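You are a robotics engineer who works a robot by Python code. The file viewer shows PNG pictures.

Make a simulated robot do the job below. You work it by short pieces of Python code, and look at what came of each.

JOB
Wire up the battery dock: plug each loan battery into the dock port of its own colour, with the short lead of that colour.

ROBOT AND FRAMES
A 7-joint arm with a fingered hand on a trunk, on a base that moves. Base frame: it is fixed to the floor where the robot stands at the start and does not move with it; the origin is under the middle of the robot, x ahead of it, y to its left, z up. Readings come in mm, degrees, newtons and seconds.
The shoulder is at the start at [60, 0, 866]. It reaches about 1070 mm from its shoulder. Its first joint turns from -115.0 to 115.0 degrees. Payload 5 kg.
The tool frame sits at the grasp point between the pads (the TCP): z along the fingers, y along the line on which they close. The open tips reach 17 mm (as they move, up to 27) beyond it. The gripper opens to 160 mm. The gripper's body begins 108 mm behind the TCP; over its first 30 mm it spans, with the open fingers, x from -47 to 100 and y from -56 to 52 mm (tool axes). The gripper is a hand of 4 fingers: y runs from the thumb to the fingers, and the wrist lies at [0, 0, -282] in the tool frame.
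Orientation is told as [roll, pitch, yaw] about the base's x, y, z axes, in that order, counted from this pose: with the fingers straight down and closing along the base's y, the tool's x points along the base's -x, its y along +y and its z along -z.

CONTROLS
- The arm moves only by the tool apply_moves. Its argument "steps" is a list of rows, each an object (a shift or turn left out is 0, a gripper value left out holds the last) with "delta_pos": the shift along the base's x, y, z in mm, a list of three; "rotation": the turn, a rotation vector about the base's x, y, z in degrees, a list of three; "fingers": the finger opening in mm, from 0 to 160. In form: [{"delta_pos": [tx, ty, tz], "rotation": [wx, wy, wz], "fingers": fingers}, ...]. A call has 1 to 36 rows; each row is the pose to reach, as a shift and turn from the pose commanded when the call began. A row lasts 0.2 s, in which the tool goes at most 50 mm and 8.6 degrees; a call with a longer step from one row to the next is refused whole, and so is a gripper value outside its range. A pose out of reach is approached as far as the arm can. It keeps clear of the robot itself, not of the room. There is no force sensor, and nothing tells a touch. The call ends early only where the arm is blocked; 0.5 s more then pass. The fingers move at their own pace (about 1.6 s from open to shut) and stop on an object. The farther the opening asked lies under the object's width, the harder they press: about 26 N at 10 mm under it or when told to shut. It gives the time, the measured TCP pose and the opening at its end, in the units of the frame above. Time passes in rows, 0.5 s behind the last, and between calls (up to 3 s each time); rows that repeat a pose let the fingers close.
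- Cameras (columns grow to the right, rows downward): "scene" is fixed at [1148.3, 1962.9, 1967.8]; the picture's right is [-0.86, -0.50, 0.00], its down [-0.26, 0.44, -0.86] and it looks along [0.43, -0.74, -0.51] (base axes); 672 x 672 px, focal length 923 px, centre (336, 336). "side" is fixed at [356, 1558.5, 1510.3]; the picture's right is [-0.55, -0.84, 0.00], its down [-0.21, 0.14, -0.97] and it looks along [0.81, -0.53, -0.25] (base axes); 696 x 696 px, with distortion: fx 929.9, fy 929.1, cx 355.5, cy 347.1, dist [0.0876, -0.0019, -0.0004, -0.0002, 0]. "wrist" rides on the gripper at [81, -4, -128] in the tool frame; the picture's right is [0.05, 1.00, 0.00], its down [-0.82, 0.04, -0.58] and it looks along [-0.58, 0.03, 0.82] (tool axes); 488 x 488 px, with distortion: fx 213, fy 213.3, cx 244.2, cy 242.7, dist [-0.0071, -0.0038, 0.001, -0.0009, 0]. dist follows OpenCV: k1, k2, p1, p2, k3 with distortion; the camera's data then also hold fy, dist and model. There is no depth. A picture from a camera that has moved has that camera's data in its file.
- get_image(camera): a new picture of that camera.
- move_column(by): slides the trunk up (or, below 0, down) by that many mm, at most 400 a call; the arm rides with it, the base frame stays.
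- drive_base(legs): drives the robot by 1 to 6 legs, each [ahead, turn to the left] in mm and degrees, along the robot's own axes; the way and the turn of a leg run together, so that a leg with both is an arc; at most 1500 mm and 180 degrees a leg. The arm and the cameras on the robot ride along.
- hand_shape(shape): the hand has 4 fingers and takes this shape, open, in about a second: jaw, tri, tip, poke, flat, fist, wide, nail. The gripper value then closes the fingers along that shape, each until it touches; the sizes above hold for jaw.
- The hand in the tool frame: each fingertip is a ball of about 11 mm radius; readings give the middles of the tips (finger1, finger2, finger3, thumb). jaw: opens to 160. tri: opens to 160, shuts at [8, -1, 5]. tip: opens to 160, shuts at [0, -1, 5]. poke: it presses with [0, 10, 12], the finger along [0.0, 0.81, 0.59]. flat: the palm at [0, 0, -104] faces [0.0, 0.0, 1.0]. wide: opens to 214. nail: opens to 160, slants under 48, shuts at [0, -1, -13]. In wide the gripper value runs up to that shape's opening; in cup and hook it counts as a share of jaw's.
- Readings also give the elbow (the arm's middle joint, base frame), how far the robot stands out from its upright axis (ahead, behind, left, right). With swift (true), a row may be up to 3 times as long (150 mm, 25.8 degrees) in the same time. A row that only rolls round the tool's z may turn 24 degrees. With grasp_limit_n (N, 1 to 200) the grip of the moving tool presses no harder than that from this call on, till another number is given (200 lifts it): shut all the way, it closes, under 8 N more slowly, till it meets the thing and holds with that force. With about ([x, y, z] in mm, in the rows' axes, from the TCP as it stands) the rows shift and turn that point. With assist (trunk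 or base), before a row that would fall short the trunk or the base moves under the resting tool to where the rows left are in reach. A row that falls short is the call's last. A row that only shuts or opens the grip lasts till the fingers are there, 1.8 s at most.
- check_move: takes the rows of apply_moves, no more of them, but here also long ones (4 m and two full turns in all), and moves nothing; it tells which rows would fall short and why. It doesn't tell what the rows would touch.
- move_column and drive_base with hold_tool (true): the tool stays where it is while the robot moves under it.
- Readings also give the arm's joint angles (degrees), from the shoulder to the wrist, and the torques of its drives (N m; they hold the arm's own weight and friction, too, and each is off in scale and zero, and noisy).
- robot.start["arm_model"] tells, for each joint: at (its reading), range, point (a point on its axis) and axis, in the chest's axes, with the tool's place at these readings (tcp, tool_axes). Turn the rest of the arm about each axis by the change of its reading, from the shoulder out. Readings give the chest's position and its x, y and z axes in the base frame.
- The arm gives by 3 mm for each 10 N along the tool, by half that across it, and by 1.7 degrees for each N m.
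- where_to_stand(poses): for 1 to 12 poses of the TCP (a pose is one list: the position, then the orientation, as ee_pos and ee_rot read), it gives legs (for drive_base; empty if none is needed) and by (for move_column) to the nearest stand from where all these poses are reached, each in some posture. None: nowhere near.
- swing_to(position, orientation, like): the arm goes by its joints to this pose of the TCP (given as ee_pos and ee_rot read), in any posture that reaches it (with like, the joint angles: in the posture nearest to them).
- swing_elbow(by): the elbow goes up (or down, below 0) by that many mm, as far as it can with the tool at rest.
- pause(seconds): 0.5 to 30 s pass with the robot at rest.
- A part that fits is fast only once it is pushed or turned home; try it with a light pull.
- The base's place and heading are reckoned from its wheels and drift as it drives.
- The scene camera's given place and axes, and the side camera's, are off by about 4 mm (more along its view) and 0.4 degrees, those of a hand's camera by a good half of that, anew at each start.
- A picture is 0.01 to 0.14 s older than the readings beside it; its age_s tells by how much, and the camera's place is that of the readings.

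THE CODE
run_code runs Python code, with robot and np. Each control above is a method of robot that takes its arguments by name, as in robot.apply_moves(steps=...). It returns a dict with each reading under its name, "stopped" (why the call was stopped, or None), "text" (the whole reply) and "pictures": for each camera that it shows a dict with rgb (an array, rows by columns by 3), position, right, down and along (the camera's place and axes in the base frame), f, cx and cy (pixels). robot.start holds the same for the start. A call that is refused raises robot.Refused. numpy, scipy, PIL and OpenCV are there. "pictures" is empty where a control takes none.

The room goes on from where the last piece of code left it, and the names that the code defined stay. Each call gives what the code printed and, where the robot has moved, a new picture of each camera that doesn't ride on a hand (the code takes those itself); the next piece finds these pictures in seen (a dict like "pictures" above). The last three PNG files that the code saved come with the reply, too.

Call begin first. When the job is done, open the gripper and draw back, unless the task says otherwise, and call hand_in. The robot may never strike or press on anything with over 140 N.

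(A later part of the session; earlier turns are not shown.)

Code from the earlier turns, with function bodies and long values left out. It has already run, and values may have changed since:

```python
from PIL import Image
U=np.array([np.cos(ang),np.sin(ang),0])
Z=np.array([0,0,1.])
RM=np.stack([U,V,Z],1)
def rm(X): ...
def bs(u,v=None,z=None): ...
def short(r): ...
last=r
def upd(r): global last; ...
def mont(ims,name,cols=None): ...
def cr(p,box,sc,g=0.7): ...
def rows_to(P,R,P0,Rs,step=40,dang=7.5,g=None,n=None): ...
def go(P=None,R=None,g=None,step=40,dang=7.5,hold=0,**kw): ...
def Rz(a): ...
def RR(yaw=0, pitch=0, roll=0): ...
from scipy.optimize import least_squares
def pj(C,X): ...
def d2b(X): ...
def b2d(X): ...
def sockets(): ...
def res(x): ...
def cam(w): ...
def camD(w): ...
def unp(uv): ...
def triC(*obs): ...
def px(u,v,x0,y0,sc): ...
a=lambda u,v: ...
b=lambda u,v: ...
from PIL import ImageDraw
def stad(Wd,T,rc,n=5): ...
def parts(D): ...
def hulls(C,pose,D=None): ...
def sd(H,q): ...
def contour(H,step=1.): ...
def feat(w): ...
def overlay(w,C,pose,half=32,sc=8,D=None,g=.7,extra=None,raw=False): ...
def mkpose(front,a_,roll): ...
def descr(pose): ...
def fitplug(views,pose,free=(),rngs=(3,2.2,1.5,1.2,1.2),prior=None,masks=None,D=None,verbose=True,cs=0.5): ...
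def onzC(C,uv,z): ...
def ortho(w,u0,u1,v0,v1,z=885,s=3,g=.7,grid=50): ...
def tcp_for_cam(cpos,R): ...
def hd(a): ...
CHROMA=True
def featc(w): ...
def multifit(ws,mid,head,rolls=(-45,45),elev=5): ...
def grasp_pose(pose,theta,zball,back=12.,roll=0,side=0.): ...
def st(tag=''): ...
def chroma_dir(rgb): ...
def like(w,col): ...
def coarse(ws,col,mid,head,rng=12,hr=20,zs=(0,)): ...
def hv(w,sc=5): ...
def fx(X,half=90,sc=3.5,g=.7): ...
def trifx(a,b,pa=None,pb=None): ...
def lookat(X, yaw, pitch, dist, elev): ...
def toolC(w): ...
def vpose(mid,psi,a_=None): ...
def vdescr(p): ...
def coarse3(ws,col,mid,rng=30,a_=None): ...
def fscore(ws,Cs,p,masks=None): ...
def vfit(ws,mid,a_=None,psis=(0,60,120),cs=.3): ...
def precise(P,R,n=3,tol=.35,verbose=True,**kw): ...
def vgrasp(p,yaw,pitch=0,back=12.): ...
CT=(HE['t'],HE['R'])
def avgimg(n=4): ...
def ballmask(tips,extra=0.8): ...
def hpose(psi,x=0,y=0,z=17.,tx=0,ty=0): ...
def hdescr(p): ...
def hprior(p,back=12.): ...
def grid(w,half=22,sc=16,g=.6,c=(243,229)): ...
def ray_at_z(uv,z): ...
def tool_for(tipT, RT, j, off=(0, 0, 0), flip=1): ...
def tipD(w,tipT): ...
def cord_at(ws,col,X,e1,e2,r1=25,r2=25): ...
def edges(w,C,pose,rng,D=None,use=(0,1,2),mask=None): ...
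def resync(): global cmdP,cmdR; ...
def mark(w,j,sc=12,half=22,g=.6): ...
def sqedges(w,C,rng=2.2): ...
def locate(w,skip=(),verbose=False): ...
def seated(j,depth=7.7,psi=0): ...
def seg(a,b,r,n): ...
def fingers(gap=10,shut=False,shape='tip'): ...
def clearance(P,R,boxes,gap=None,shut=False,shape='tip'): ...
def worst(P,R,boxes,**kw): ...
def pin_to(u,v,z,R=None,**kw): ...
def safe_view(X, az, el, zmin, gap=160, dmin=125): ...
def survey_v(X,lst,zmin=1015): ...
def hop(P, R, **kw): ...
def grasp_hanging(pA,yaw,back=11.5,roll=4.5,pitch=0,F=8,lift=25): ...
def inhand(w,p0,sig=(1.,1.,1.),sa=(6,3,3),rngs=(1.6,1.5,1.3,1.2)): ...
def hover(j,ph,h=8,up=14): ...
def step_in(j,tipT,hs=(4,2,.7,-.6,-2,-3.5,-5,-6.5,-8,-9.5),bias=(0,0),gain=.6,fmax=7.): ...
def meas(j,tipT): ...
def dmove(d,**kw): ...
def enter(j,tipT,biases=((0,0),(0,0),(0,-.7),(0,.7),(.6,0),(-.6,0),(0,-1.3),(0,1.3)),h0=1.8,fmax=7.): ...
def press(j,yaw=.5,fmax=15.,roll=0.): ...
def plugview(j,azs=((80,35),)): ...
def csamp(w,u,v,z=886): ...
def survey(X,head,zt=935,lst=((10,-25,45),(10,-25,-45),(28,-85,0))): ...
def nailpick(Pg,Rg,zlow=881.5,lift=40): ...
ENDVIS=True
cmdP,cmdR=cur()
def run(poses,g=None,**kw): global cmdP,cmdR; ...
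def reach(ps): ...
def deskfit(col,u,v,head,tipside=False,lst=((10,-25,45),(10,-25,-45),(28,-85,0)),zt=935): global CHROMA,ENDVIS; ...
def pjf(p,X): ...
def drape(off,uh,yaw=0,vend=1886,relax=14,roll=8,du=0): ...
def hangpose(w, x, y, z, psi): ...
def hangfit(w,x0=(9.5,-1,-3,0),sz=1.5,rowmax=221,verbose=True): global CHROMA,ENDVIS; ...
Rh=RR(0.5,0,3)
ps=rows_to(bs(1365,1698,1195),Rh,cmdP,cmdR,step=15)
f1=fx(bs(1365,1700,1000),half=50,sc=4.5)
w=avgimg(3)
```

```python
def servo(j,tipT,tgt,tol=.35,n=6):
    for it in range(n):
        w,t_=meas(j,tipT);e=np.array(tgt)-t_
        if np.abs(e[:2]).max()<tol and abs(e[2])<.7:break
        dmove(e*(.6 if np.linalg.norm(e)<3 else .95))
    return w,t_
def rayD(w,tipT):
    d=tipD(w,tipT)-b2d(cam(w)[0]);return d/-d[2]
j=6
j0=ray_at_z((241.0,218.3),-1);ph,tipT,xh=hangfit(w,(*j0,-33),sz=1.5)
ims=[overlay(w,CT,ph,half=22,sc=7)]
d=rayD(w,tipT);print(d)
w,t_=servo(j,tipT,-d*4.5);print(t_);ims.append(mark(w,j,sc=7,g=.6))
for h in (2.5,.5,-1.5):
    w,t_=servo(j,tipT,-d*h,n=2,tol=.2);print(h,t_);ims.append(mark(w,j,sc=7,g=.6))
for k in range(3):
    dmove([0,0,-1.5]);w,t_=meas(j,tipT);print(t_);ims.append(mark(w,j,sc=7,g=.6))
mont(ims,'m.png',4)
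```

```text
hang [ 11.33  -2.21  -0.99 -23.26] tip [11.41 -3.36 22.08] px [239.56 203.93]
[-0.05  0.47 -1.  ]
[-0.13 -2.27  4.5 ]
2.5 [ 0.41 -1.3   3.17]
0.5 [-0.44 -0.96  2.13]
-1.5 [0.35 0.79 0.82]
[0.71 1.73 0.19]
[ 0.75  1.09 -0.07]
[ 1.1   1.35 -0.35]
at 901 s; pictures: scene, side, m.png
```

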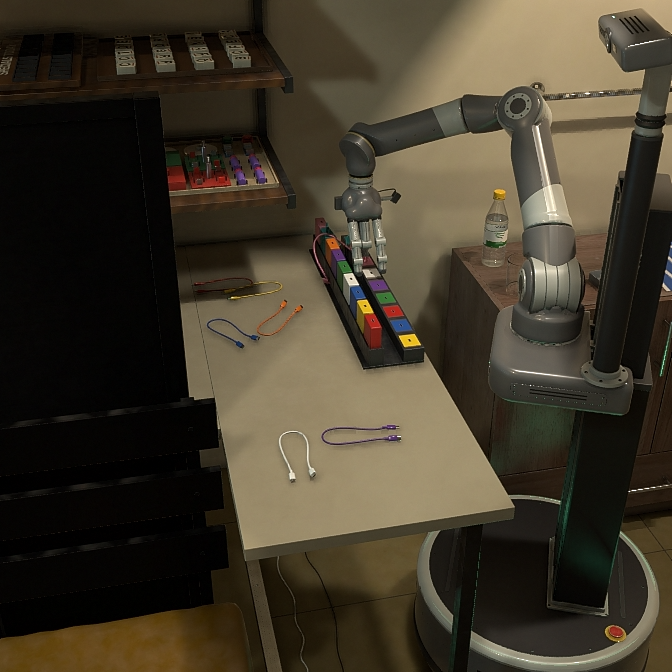

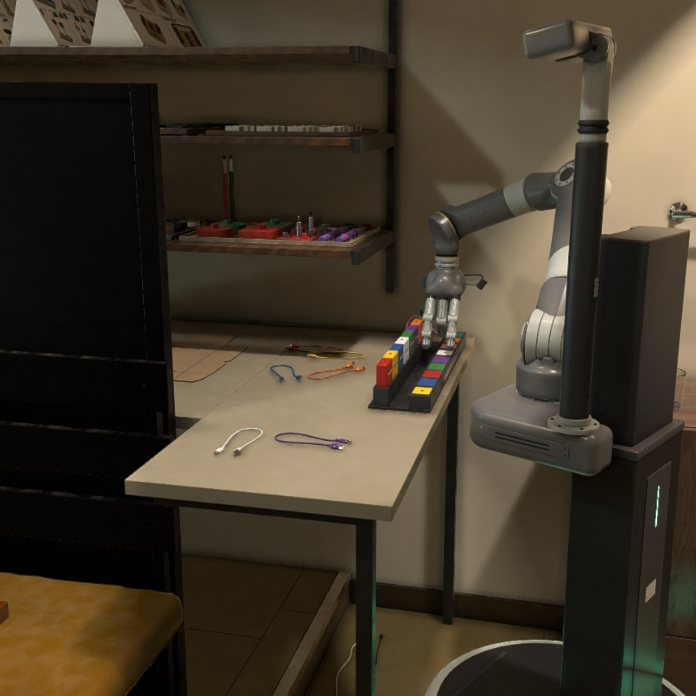

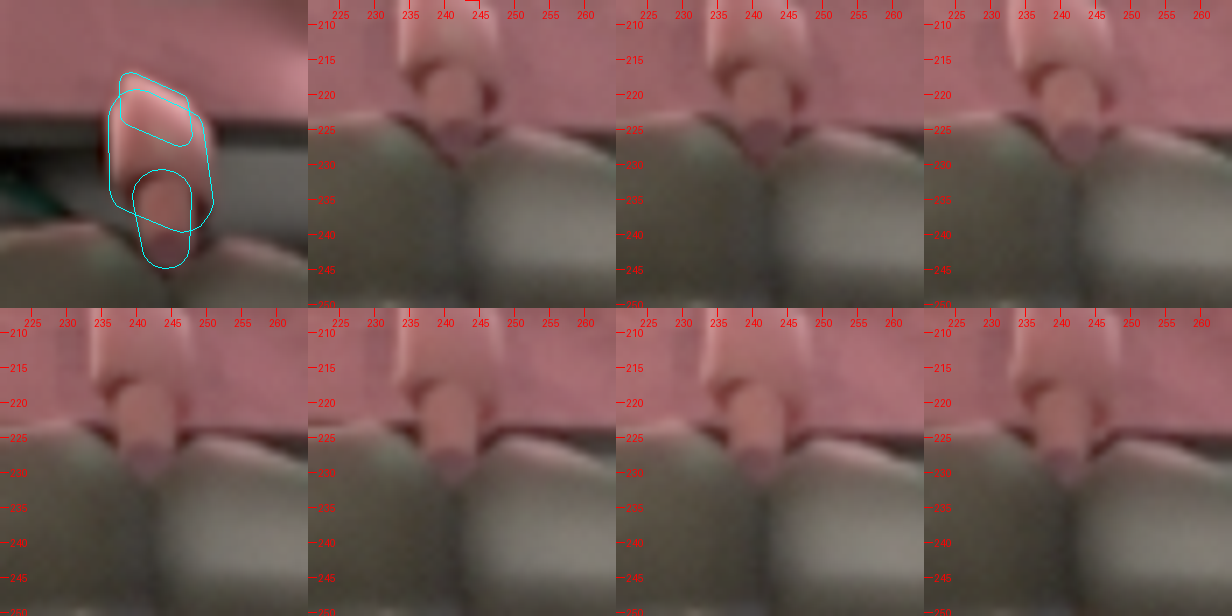

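```python
def mark2(w,j,sc=10,half=18,g=.6,c=(241,210)):
    im=Image.fromarray(grid(w,half,sc,g,c=c));d=ImageDraw.Draw(im);x0,y0=c[0]-half,c[1]-half;C=cam(w)
    q=(pj(C,d2b(sockets()[j]+np.array([[-4.7,-1.8,0],[4.7,-1.8,0],[4.7,1.8,0],[-4.7,1.8,0],[-4.7,-1.8,0]])))-[x0,y0]+.5)*sc
    d.line([tuple(p) for p in q],fill=(0,255,0));return np.array(im)
st();ims=[mark2(w,j,sc=12)]
for dz in (3,3,3):
    dmove([0,0,dz]);w,t_=meas(j,tipT);print(t_,last['joint torques'][1:4]);ims.append(mark2(w,j,sc=12))
mont(ims,'m.png',4)
```

```text
err [0.97 1.73 6.27] rot [ 0.4  -0.19 -0.31] gap 0.1 tips [[0.7, 5.8, -11.3], [-0.1, -12.0, -12.4]] idle 2.0 2.5 tq [0.83, -16.93, 4.29, -2.86, -0.17, 0.63, 0.1]
[ 0.8   1.52 -0.06] [-18.73, 6.18, -4.03]
[0.47 0.78 0.59] [-20.36, 6.81, -5.13]
[-0.69  0.58  2.19] [-21.94, 7.75, -6.43]
at 903 s; pictures: scene, side, m.png
```

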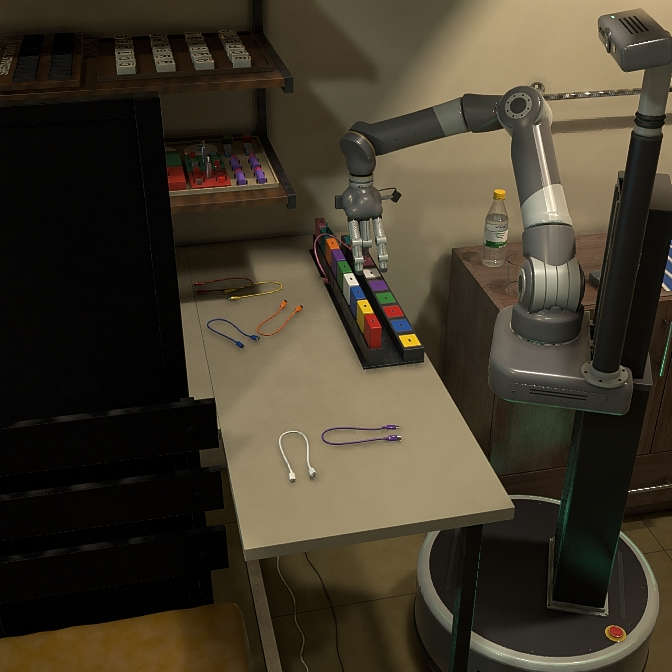

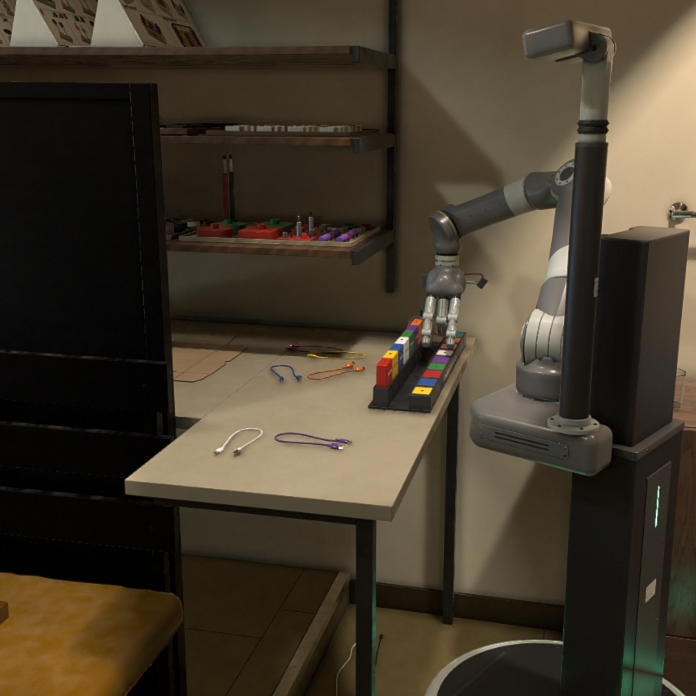

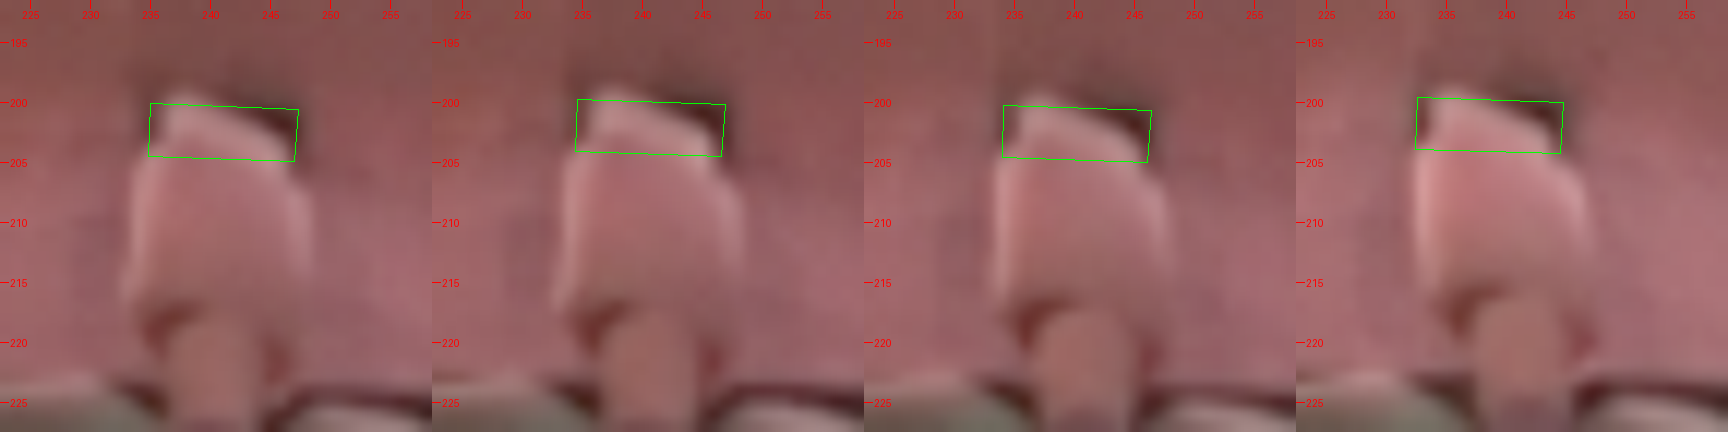

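```python
def turn_about(X,a,**kw):
    Q=Rz(a);return go(X+Q@(cmdP-X),Q@cmdR,dang=2.5,hold=1,**kw)
XS=d2b(sockets()[j])
dmove([0.2,0,-2.5]);w,t_=meas(j,tipT);print(t_,last['joint torques'][1:4]);ims=[mark2(w,j,sc=10)]
for k in range(4):
    turn_about(XS+cmdP-toolC(w)[0],5);w,t_=meas(j,tipT);print(t_,last['joint torques'][1:4],last['joint angles'][6]);ims.append(mark2(w,j,sc=10))
mont(ims,'m.png',5)
```

```text
[0.24 0.76 0.71] [-21.14, 7.35, -5.68]
[ 0.18 -0.29  0.87] [-20.64, 7.05, -4.99] -149.7
[ 0.04 -0.17  0.79] [-20.65, 7.21, -5.02] -154.8
[ 0.36 -0.02  0.81] [-20.46, 7.2, -5.08] -159.7
[-0.53  0.26  0.84] [-20.74, 7.26, -5.0] -164.0
at 908 s; pictures: scene, side, m.png
```

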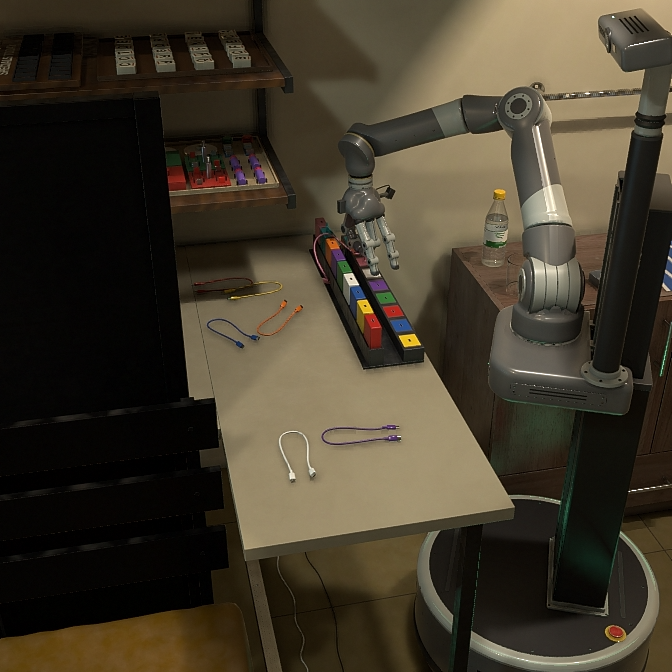

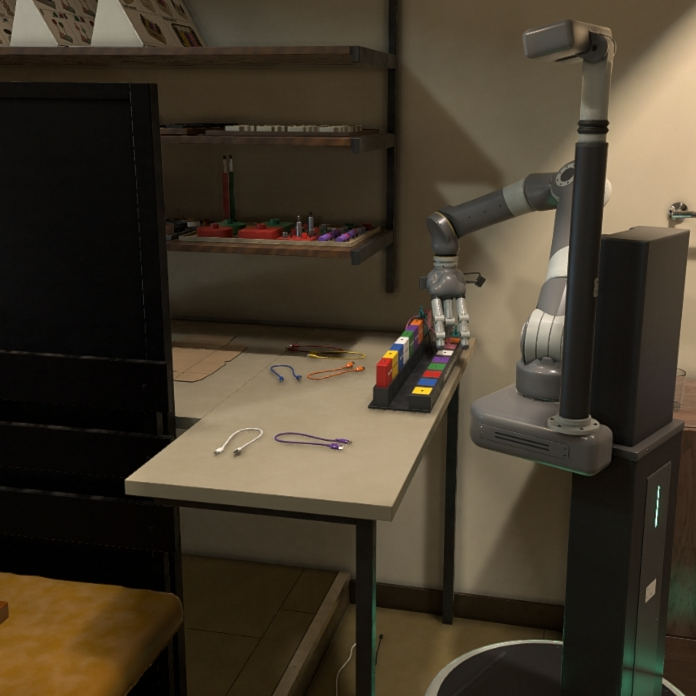

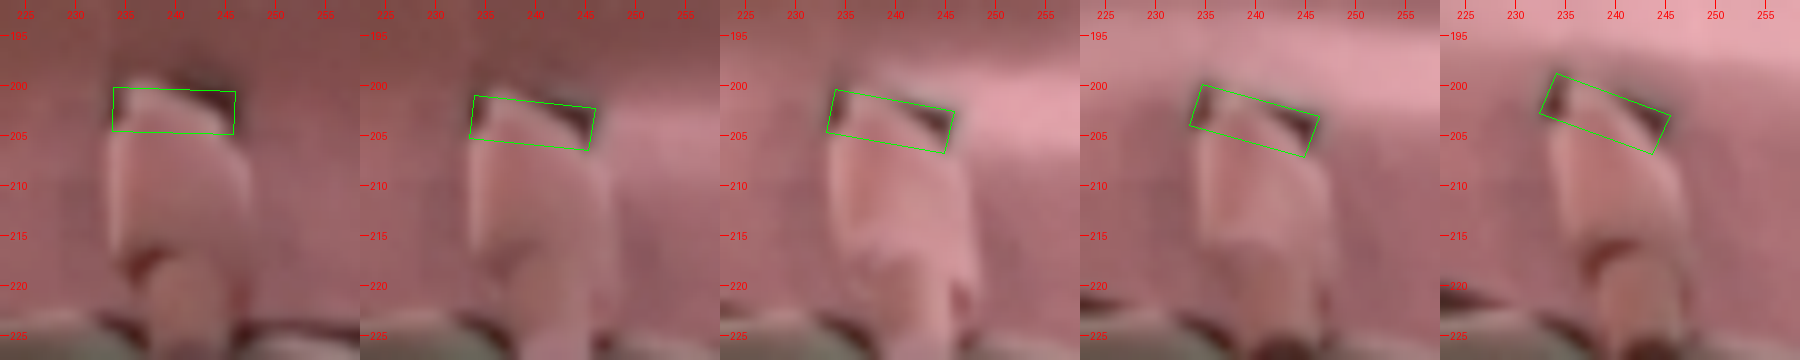

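```python
dmove([0,0,1.5])
turn_about(XS+cmdP-toolC(w)[0],-20);w,t_=meas(j,tipT);print(t_,last['joint torques'][1:4]);ims=[mark2(w,j,sc=10)]
def cone(r,sgn,turns=1.,n=12):
    P0=cmdP.copy();N=int(round(n*turns))
    ps=[(P0+r*.5*U,cmdR)]+[(P0+r*hd(sgn*360*k/n),cmdR) for k in range(N+1)]+[(P0+r*.5*hd(sgn*360*N/n),cmdR),(P0,cmdR),(P0,cmdR)]
    return run(ps)
for k in range(3):
    cone(4.5,+1);w,t_=meas(j,tipT);print(t_,last['joint torques'][1:4]);ims.append(mark2(w,j,sc=10))
mont(ims,'m.png',5)
```

```text
[0.14 0.08 1.48] [-21.85, 7.4, -5.87]
[0.35 0.59 1.16] [-21.24, 7.92, -6.26]
[-0.42 -0.19  1.47] [-21.28, 7.58, -6.42]
[ 0.08 -0.34  2.08] [-21.94, 7.54, -5.98]
at 922 s; pictures: scene, side, m.png
```

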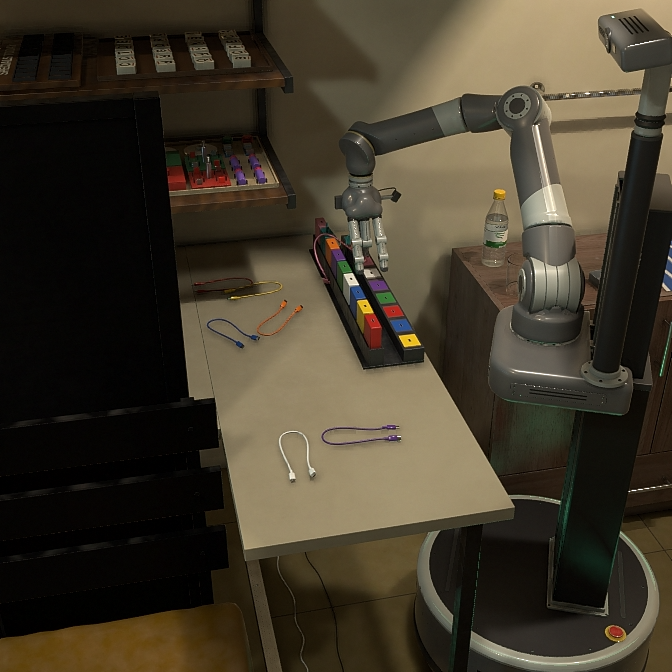

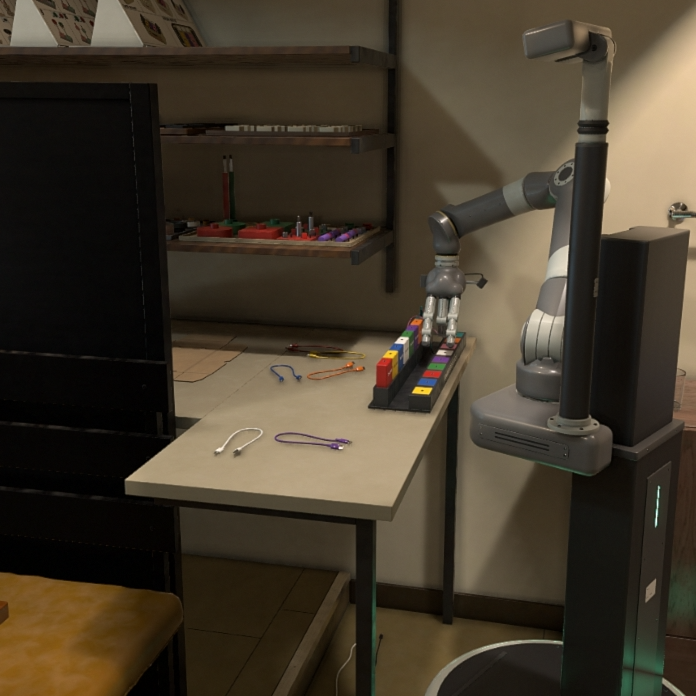

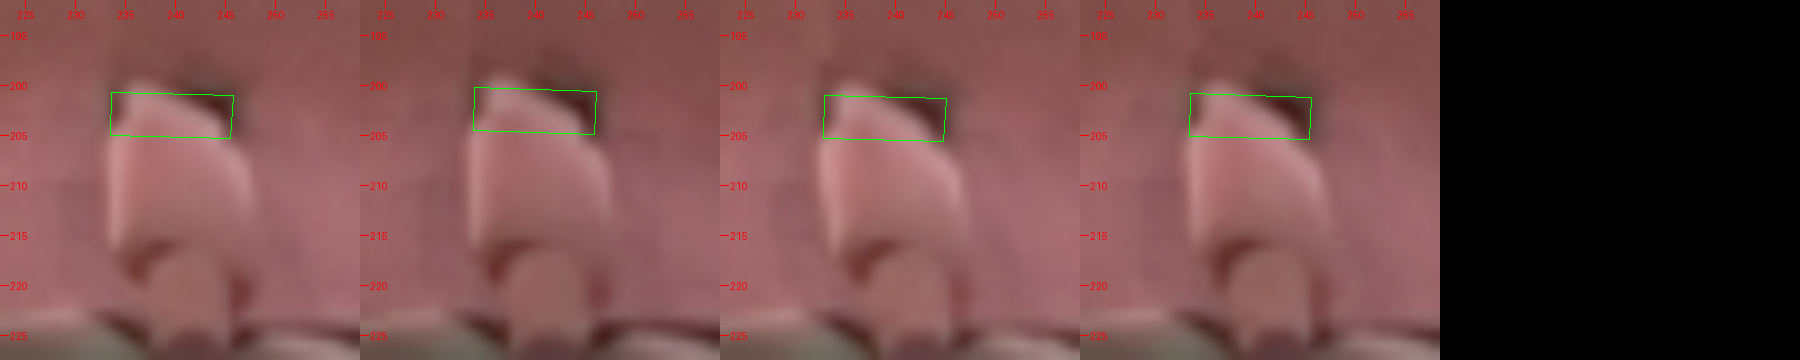

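```python
ims=[]
for k in range(3):
    dmove([0,0,2.5]);w,t_=meas(j,tipT);print('up',t_,last['joint torques'][1]);ims.append(mark2(w,j,sc=8))
dmove([0,0,3]);dmove([0,8,0],);go(hold=3);w,t_=meas(j,tipT);print('aside',t_,last['joint torques'][1]);ims.append(mark2(w,j,sc=8))
dmove([0,0,7-t_[2]])
for k in range(6):
    w,t_=meas(j,tipT);print('down',t_,last['joint torques'][1]);ims.append(mark2(w,j,sc=8))
    if last['joint torques'][1]>-20.8 or k==5:break
    dmove([0,0,-1.7])
mont(ims,'m.png',5)
```

```text
up [ 0.49 -0.34  4.3 ] -21.72
up [ 0.21 -0.15  6.79] -21.32
up [0.19 0.04 8.67] -21.83
aside [-0.4   8.55 12.14] -21.7
down [0.04 8.7  6.21] -21.96
down [0.05 8.17 4.4 ] -21.73
down [0.23 8.19 3.41] -21.99
down [0.49 8.14 1.75] -21.73
down [0.61 8.38 1.22] -21.1
down [0.02 8.75 0.8 ] -19.87
at 932 s; pictures: scene, side, m.png
```

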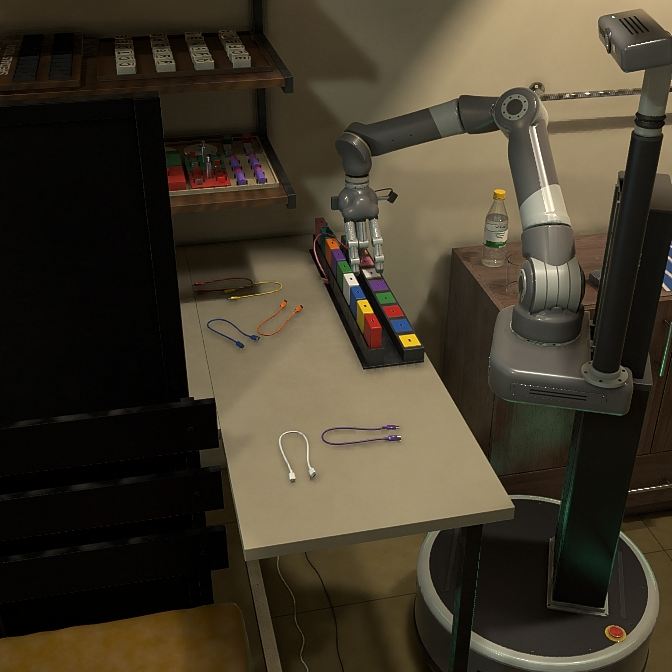

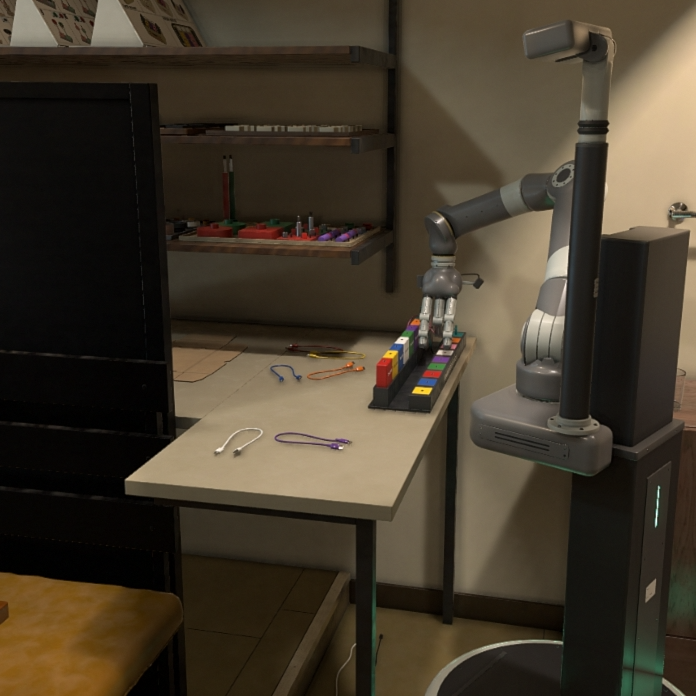

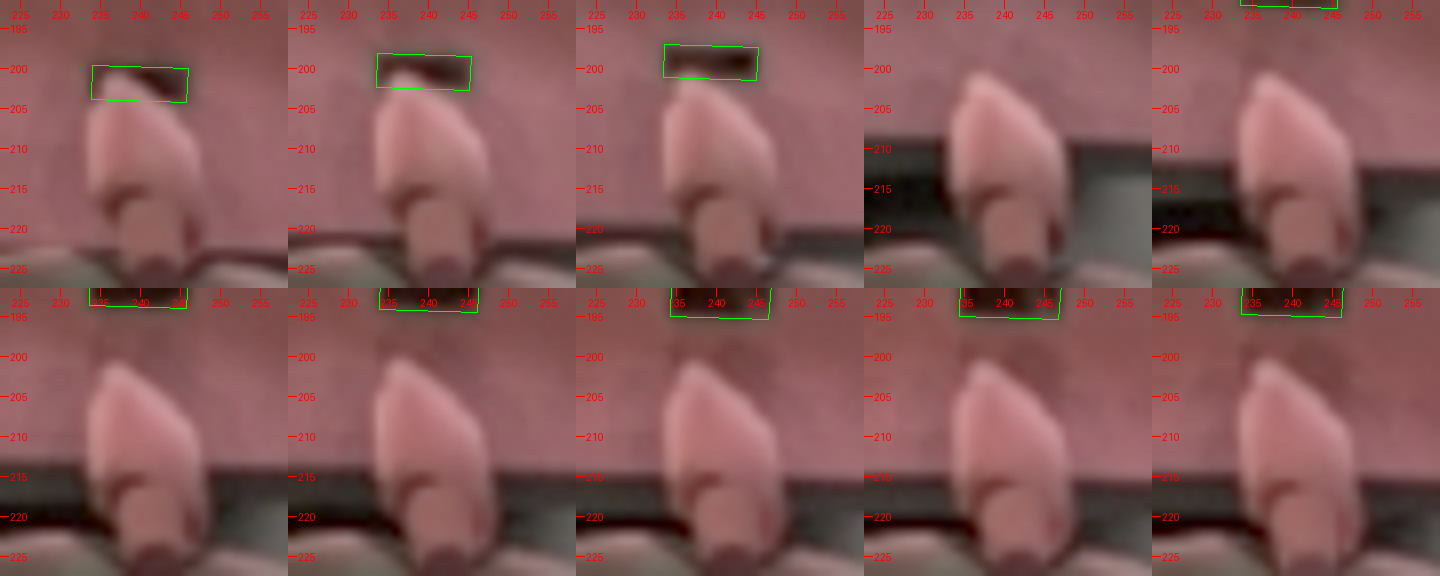

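```python
dmove([0,0,1.2]);ims=[]
for k in range(5):
    cone(7,-1);w,t_=meas(j,tipT);print(t_,last['joint torques'][1]);ims.append(mark2(w,j,sc=10))
mont(ims,'m.png',5)
```

```text
[-0.72  8.57  0.37] -21.92
[0.63 6.79 0.21] -21.44
[ 0.04  8.7  -0.23] -21.22
[-0.09  7.94 -0.79] -21.85
[ 0.28  9.7  -0.62] -21.74
at 950 s; pictures: scene, side, m.png
```

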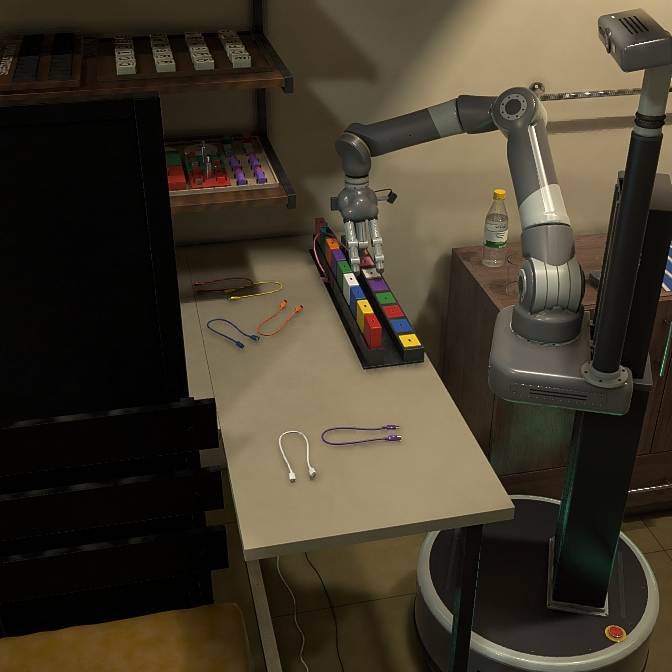

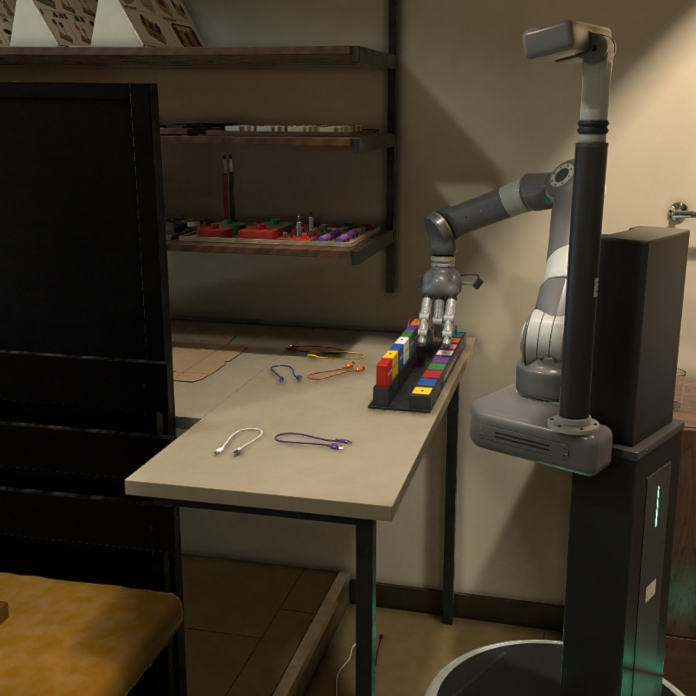

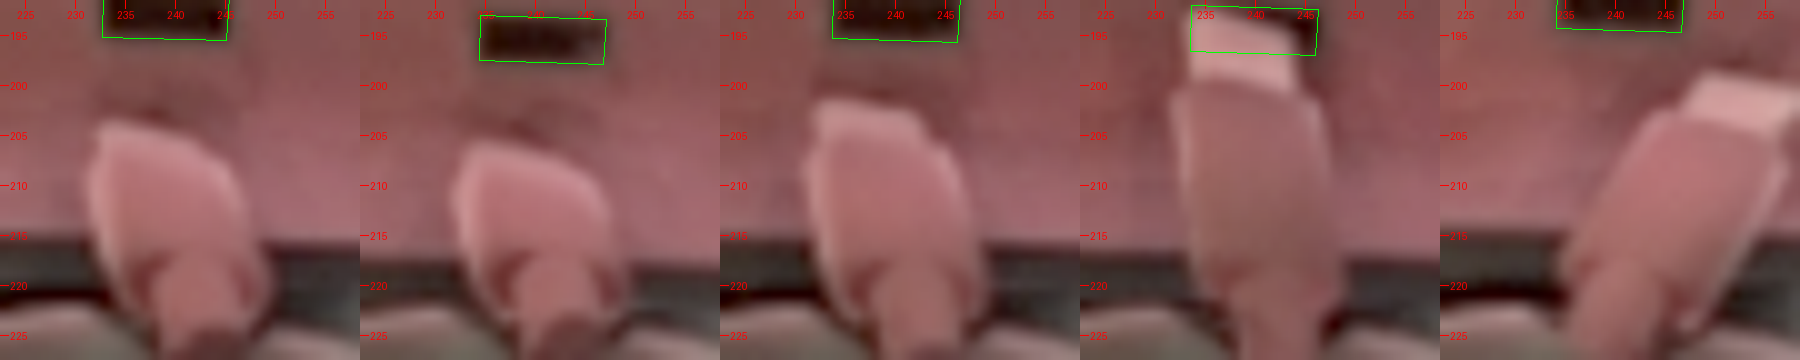

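```python
dmove([0,0,9]);dmove([0,6,3]);go(hold=5);w=avgimg(3);locate(w)
j0=ray_at_z((241.0,218.3),-1);ph,tipT,xh=hangfit(w,(*j0,-5),sz=1.5)
mont([grid(w,18,14,c=(241,210)),overlay(w,CT,ph,half=18,sc=14)],'m.png');st()
```

```text
hang [10.34 -2.07 -1.02 11.78] tip [10.23 -3.31 22.05] px [239.57 205.36]
 err [ 0.6  -0.07 -1.19] rot [ 0.    0.2  -0.09] gap 0.1 tips [[-0.6, 6.8, -10.0], [-0.1, -12.0, -12.4]] idle 1.3 3.2 tq [0.85, -21.99, 7.87, -6.21, -0.01, 0.21, 0.13]
at 955 s; pictures: scene, side, m.png
```

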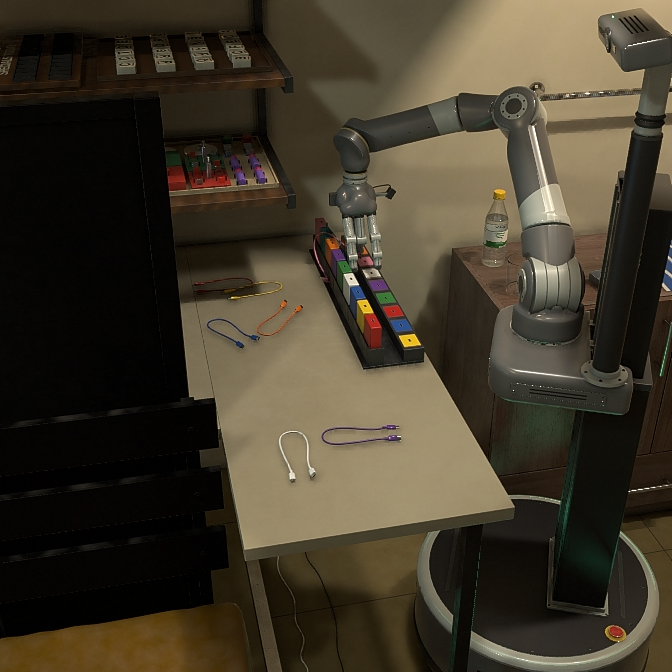

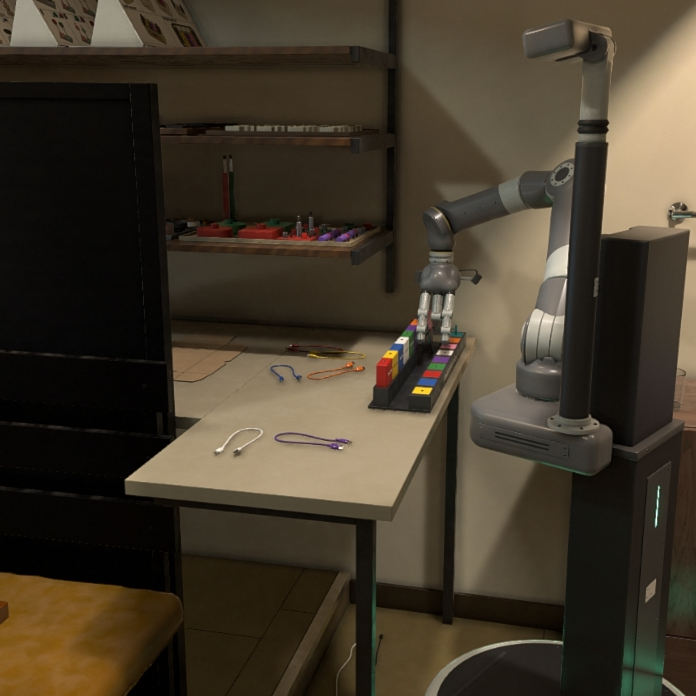

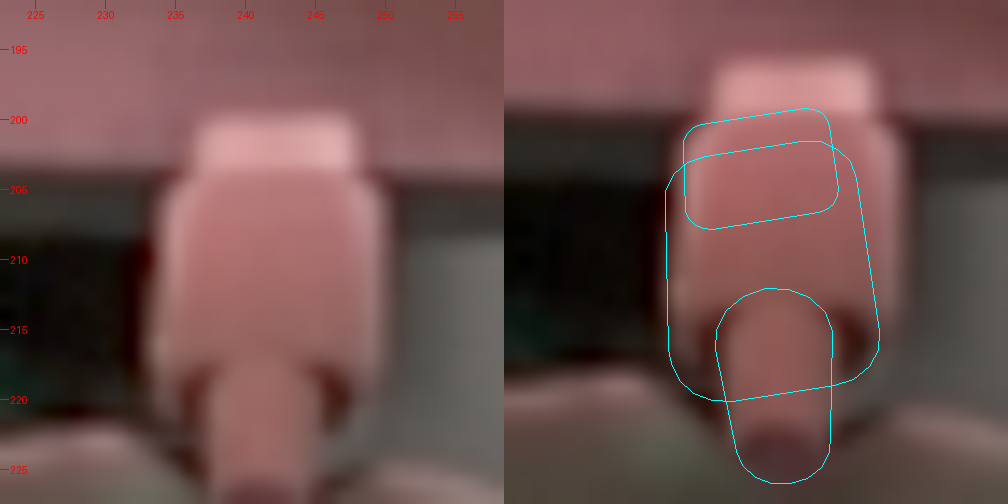

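```python
go(hold=10);w=avgimg(2);ims=[grid(w,18,12,c=(241,210))]
go(cmdP+Z*6,step=3)
for pi in (8,16):
    go(cmdP,RR(0.5,pi,3),dang=2.5,hold=5);w=avgimg(2);locate(w)
    j0=ray_at_z((241.2,219.8),-1);ph=hangpose(w,*j0,3);ims+=[grid(w,18,12,c=(241,210)),overlay(w,CT,ph,half=18,sc=12)]
mont(ims[:4],'m.png');mont(ims[3:],'m2.png');st()
```

```text
err [0.44 0.49 0.01] rot [-0.15  0.09  0.2 ] gap 0.1 tips [[-0.6, 6.8, -10.0], [-0.1, -12.0, -12.4]] idle 1.3 3.2 tq [0.68, -19.85, 8.78, -6.07, 0.36, -0.07, 0.17]
at 963 s; pictures: scene, side, m.png, m2.png
```

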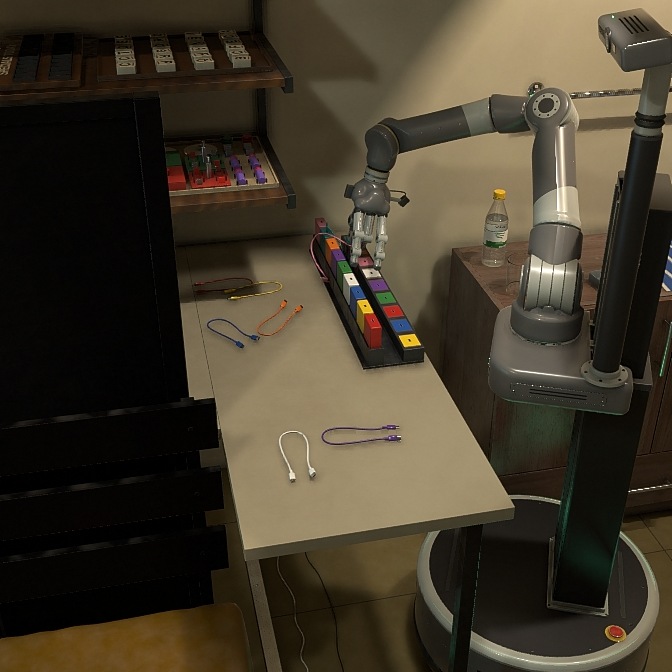

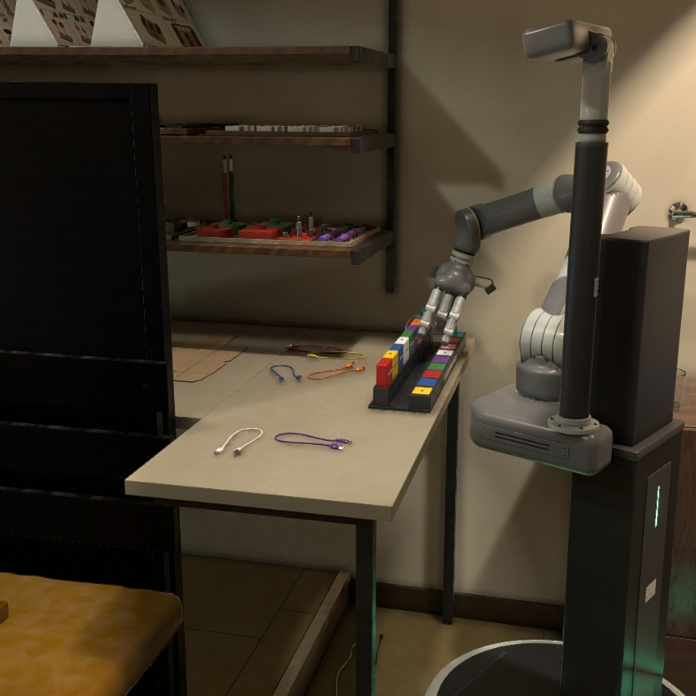

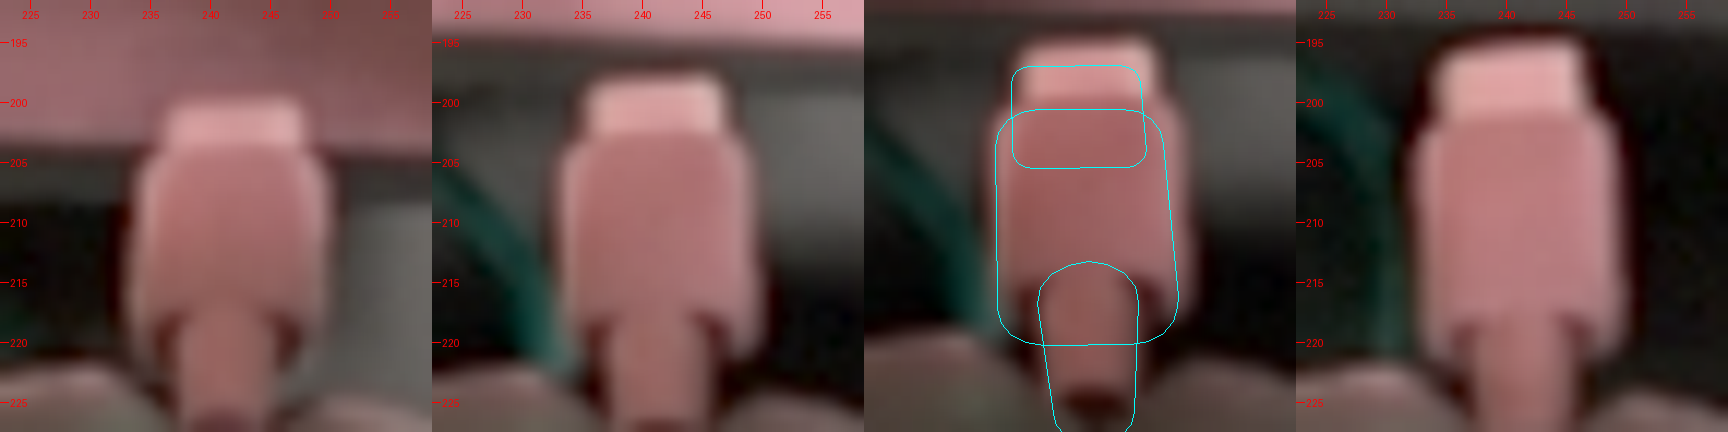

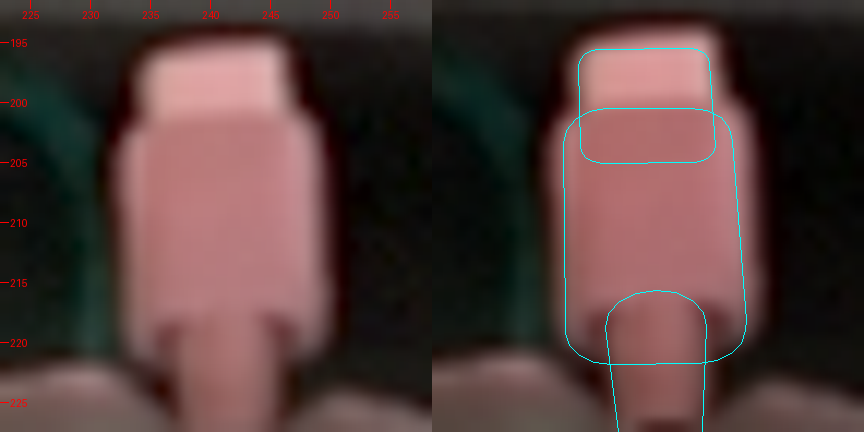

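```python
def hangpose2(R,x):
    a_=np.array([np.tan(np.radians(x[4])),np.tan(np.radians(x[5])),-1.])@RM.T;a_/=np.linalg.norm(a_);wv=hd(x[3]);wv=wv-a_*(wv@a_);wv/=np.linalg.norm(wv)
    a_=R.T@a_;wv=R.T@wv;return np.array(x[:3])+a_*15.4,np.stack([a_,wv,np.cross(a_,wv)],1)
def hangfit2(w,tip_px,joint_px,psi0=0,zj=-1.,rowmax=219,sz=1.):
    global ENDVIS,CHROMA
    ENDVIS=True;CHROMA=False;R=toolC(w)[1];mk_=lambda q:q[:,1]>rowmax
    j0=ray_at_z(joint_px,zj)
    def f0(t):
        p=hangpose2(R,np.r_[j0,psi0,t]);return np.r_[pj(CT,p[0]+7.7*p[1][:,0])-tip_px,t/200]
    x0=np.r_[j0,psi0,least_squares(f0,[0.1,0.1]).x];x=x0.copy()
    for rng in (2.,1.6,1.3,1.2):
        e=edges(w,CT,hangpose2(R,x),rng,mask=mk_,use=(0,1))
        def f(x):
            Hs=hulls(CT,hangpose2(R,x));r=np.concatenate([sd(Hs[k],e[e[:,0]==k,1:3])*e[e[:,0]==k,3]/.4 for k in range(2) if (e[:,0]==k).any()])
            return np.r_[np.sign(r)*np.sqrt(np.log1p(r*r)),(x[2]-zj)/sz*3,(x[3]-psi0)/20,(pj(CT,x[:3])-joint_px)/.7,x[4:]/10]
        def jac(x):
            f_=f(x);return np.stack([(f(x+np.eye(6)[i]*.02)-f_)/.02 for i in range(6)],1)
        x=least_squares(f,x,jac=jac,x_scale=[1,1,1,8,3,3],max_nfev=10).x
    p=hangpose2(R,x);tip=p[0]+7.7*p[1][:,0];print('hang',x,'tip',tip,'px',pj(CT,tip))
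    return p,tip,x
go(cmdP,RR(0.5,15,5),dang=2.5,hold=6);w=avgimg(3);locate(w)
ph,tipT,xh=hangfit2(w,(239.3,197),(241.2,219.8),5)
ims=[overlay(w,CT,ph,half=18,sc=10)]
d=rayD(w,tipT);print(d)
w,t_=meas(j,tipT);dmove(-d*10-t_);go(hold=4)
w,t_=servo(j,tipT,-d*5);print(t_);ims.append(mark2(w,j,c=(241,207)))
w,t_=servo(j,tipT,-d*3,n=3);print(t_);ims.append(mark2(w,j,c=(241,207)))
mont(ims,'m.png',5)
```

```text
hang [11.12 -0.91 -1.11  4.8   1.12 -0.78] tip [17.42 -3.35 20.98] px [239.88 197.18]
[-0.11  0.79 -1.  ]
[ 1.25 -3.94  4.96]
[ 0.85 -2.73  4.  ]
at 974 s; pictures: scene, side, m.png
```

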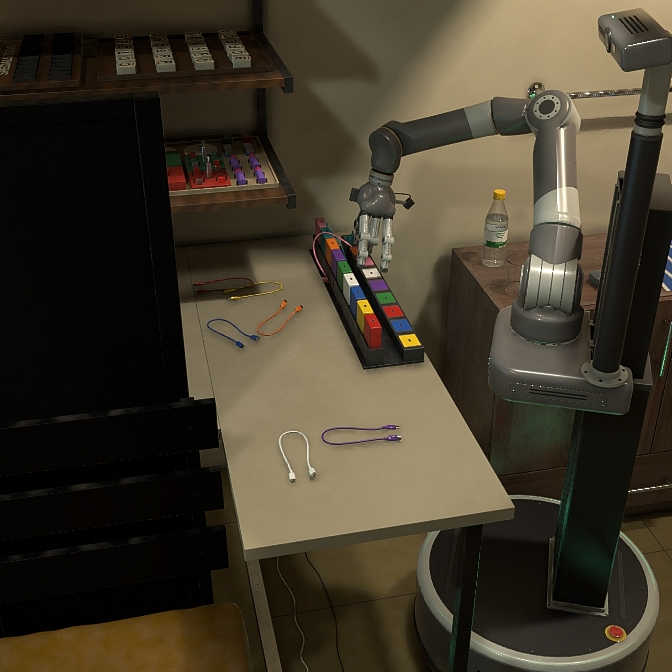

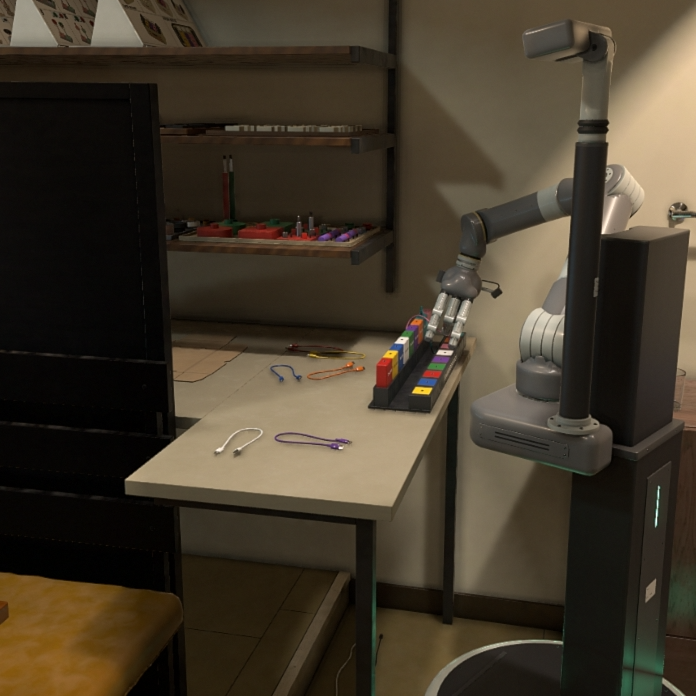

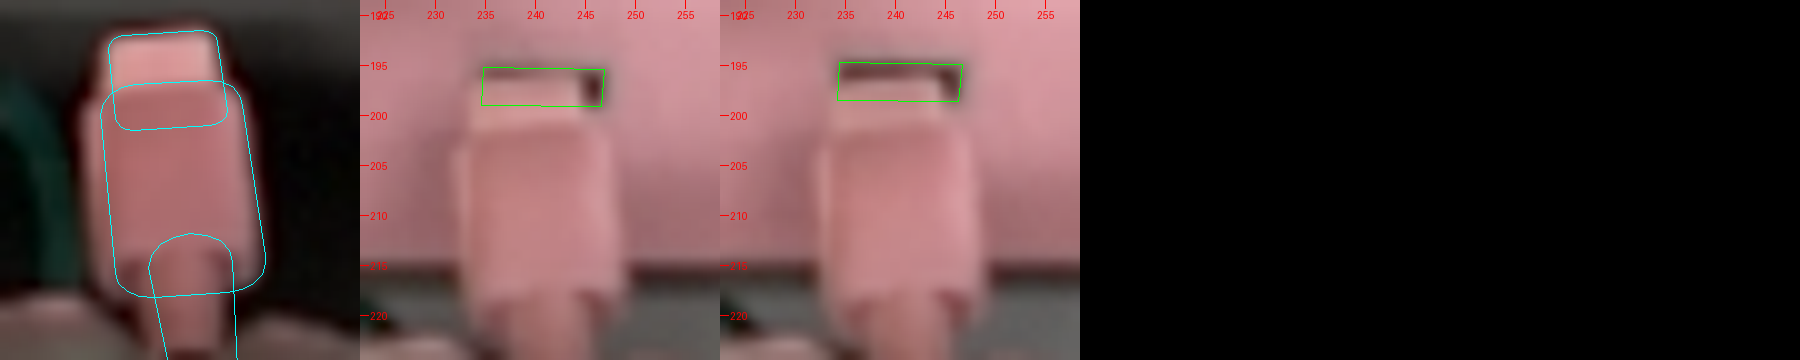

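```python
tipT=ray_at_z((238.9,197.4),21.)
def armlen(): return np.linalg.norm((cmdP-np.array(last['chest position']))[:2])/1000-.06
w,t_=servo(j,tipT,-d*2.5,n=5);print(t_);ims=[mark2(w,j,c=(241,207),sc=8)];tq0=last['joint torques'][1]
dmove(d*2.5+(-d*2.5-t_)*.5);w,t_=meas(j,tipT);print(t_,(last['joint torques'][1]-tq0)/armlen());ims.append(mark2(w,j,c=(241,207),sc=8))
for k in range(6):
    dmove([-t_[0]*.3,-t_[1]*.3,-1.4]);w,t_=meas(j,tipT);F=(last['joint torques'][1]-tq0)/armlen();print(t_,'F %.1f'%F);ims.append(mark2(w,j,c=(241,207),sc=8))
    if F>4.5:break
mont(ims,'m.png',4)
```

```text
[-0.07 -1.9   2.32]
[-0.39 -0.81  0.23] 1.2552079806549026
[-0.21 -0.85 -0.3 ] F 2.5
[-0.32  0.2  -0.66] F 3.3
[-0.33  0.55 -0.84] F 5.2
at 981 s; pictures: scene, side, m.png
```

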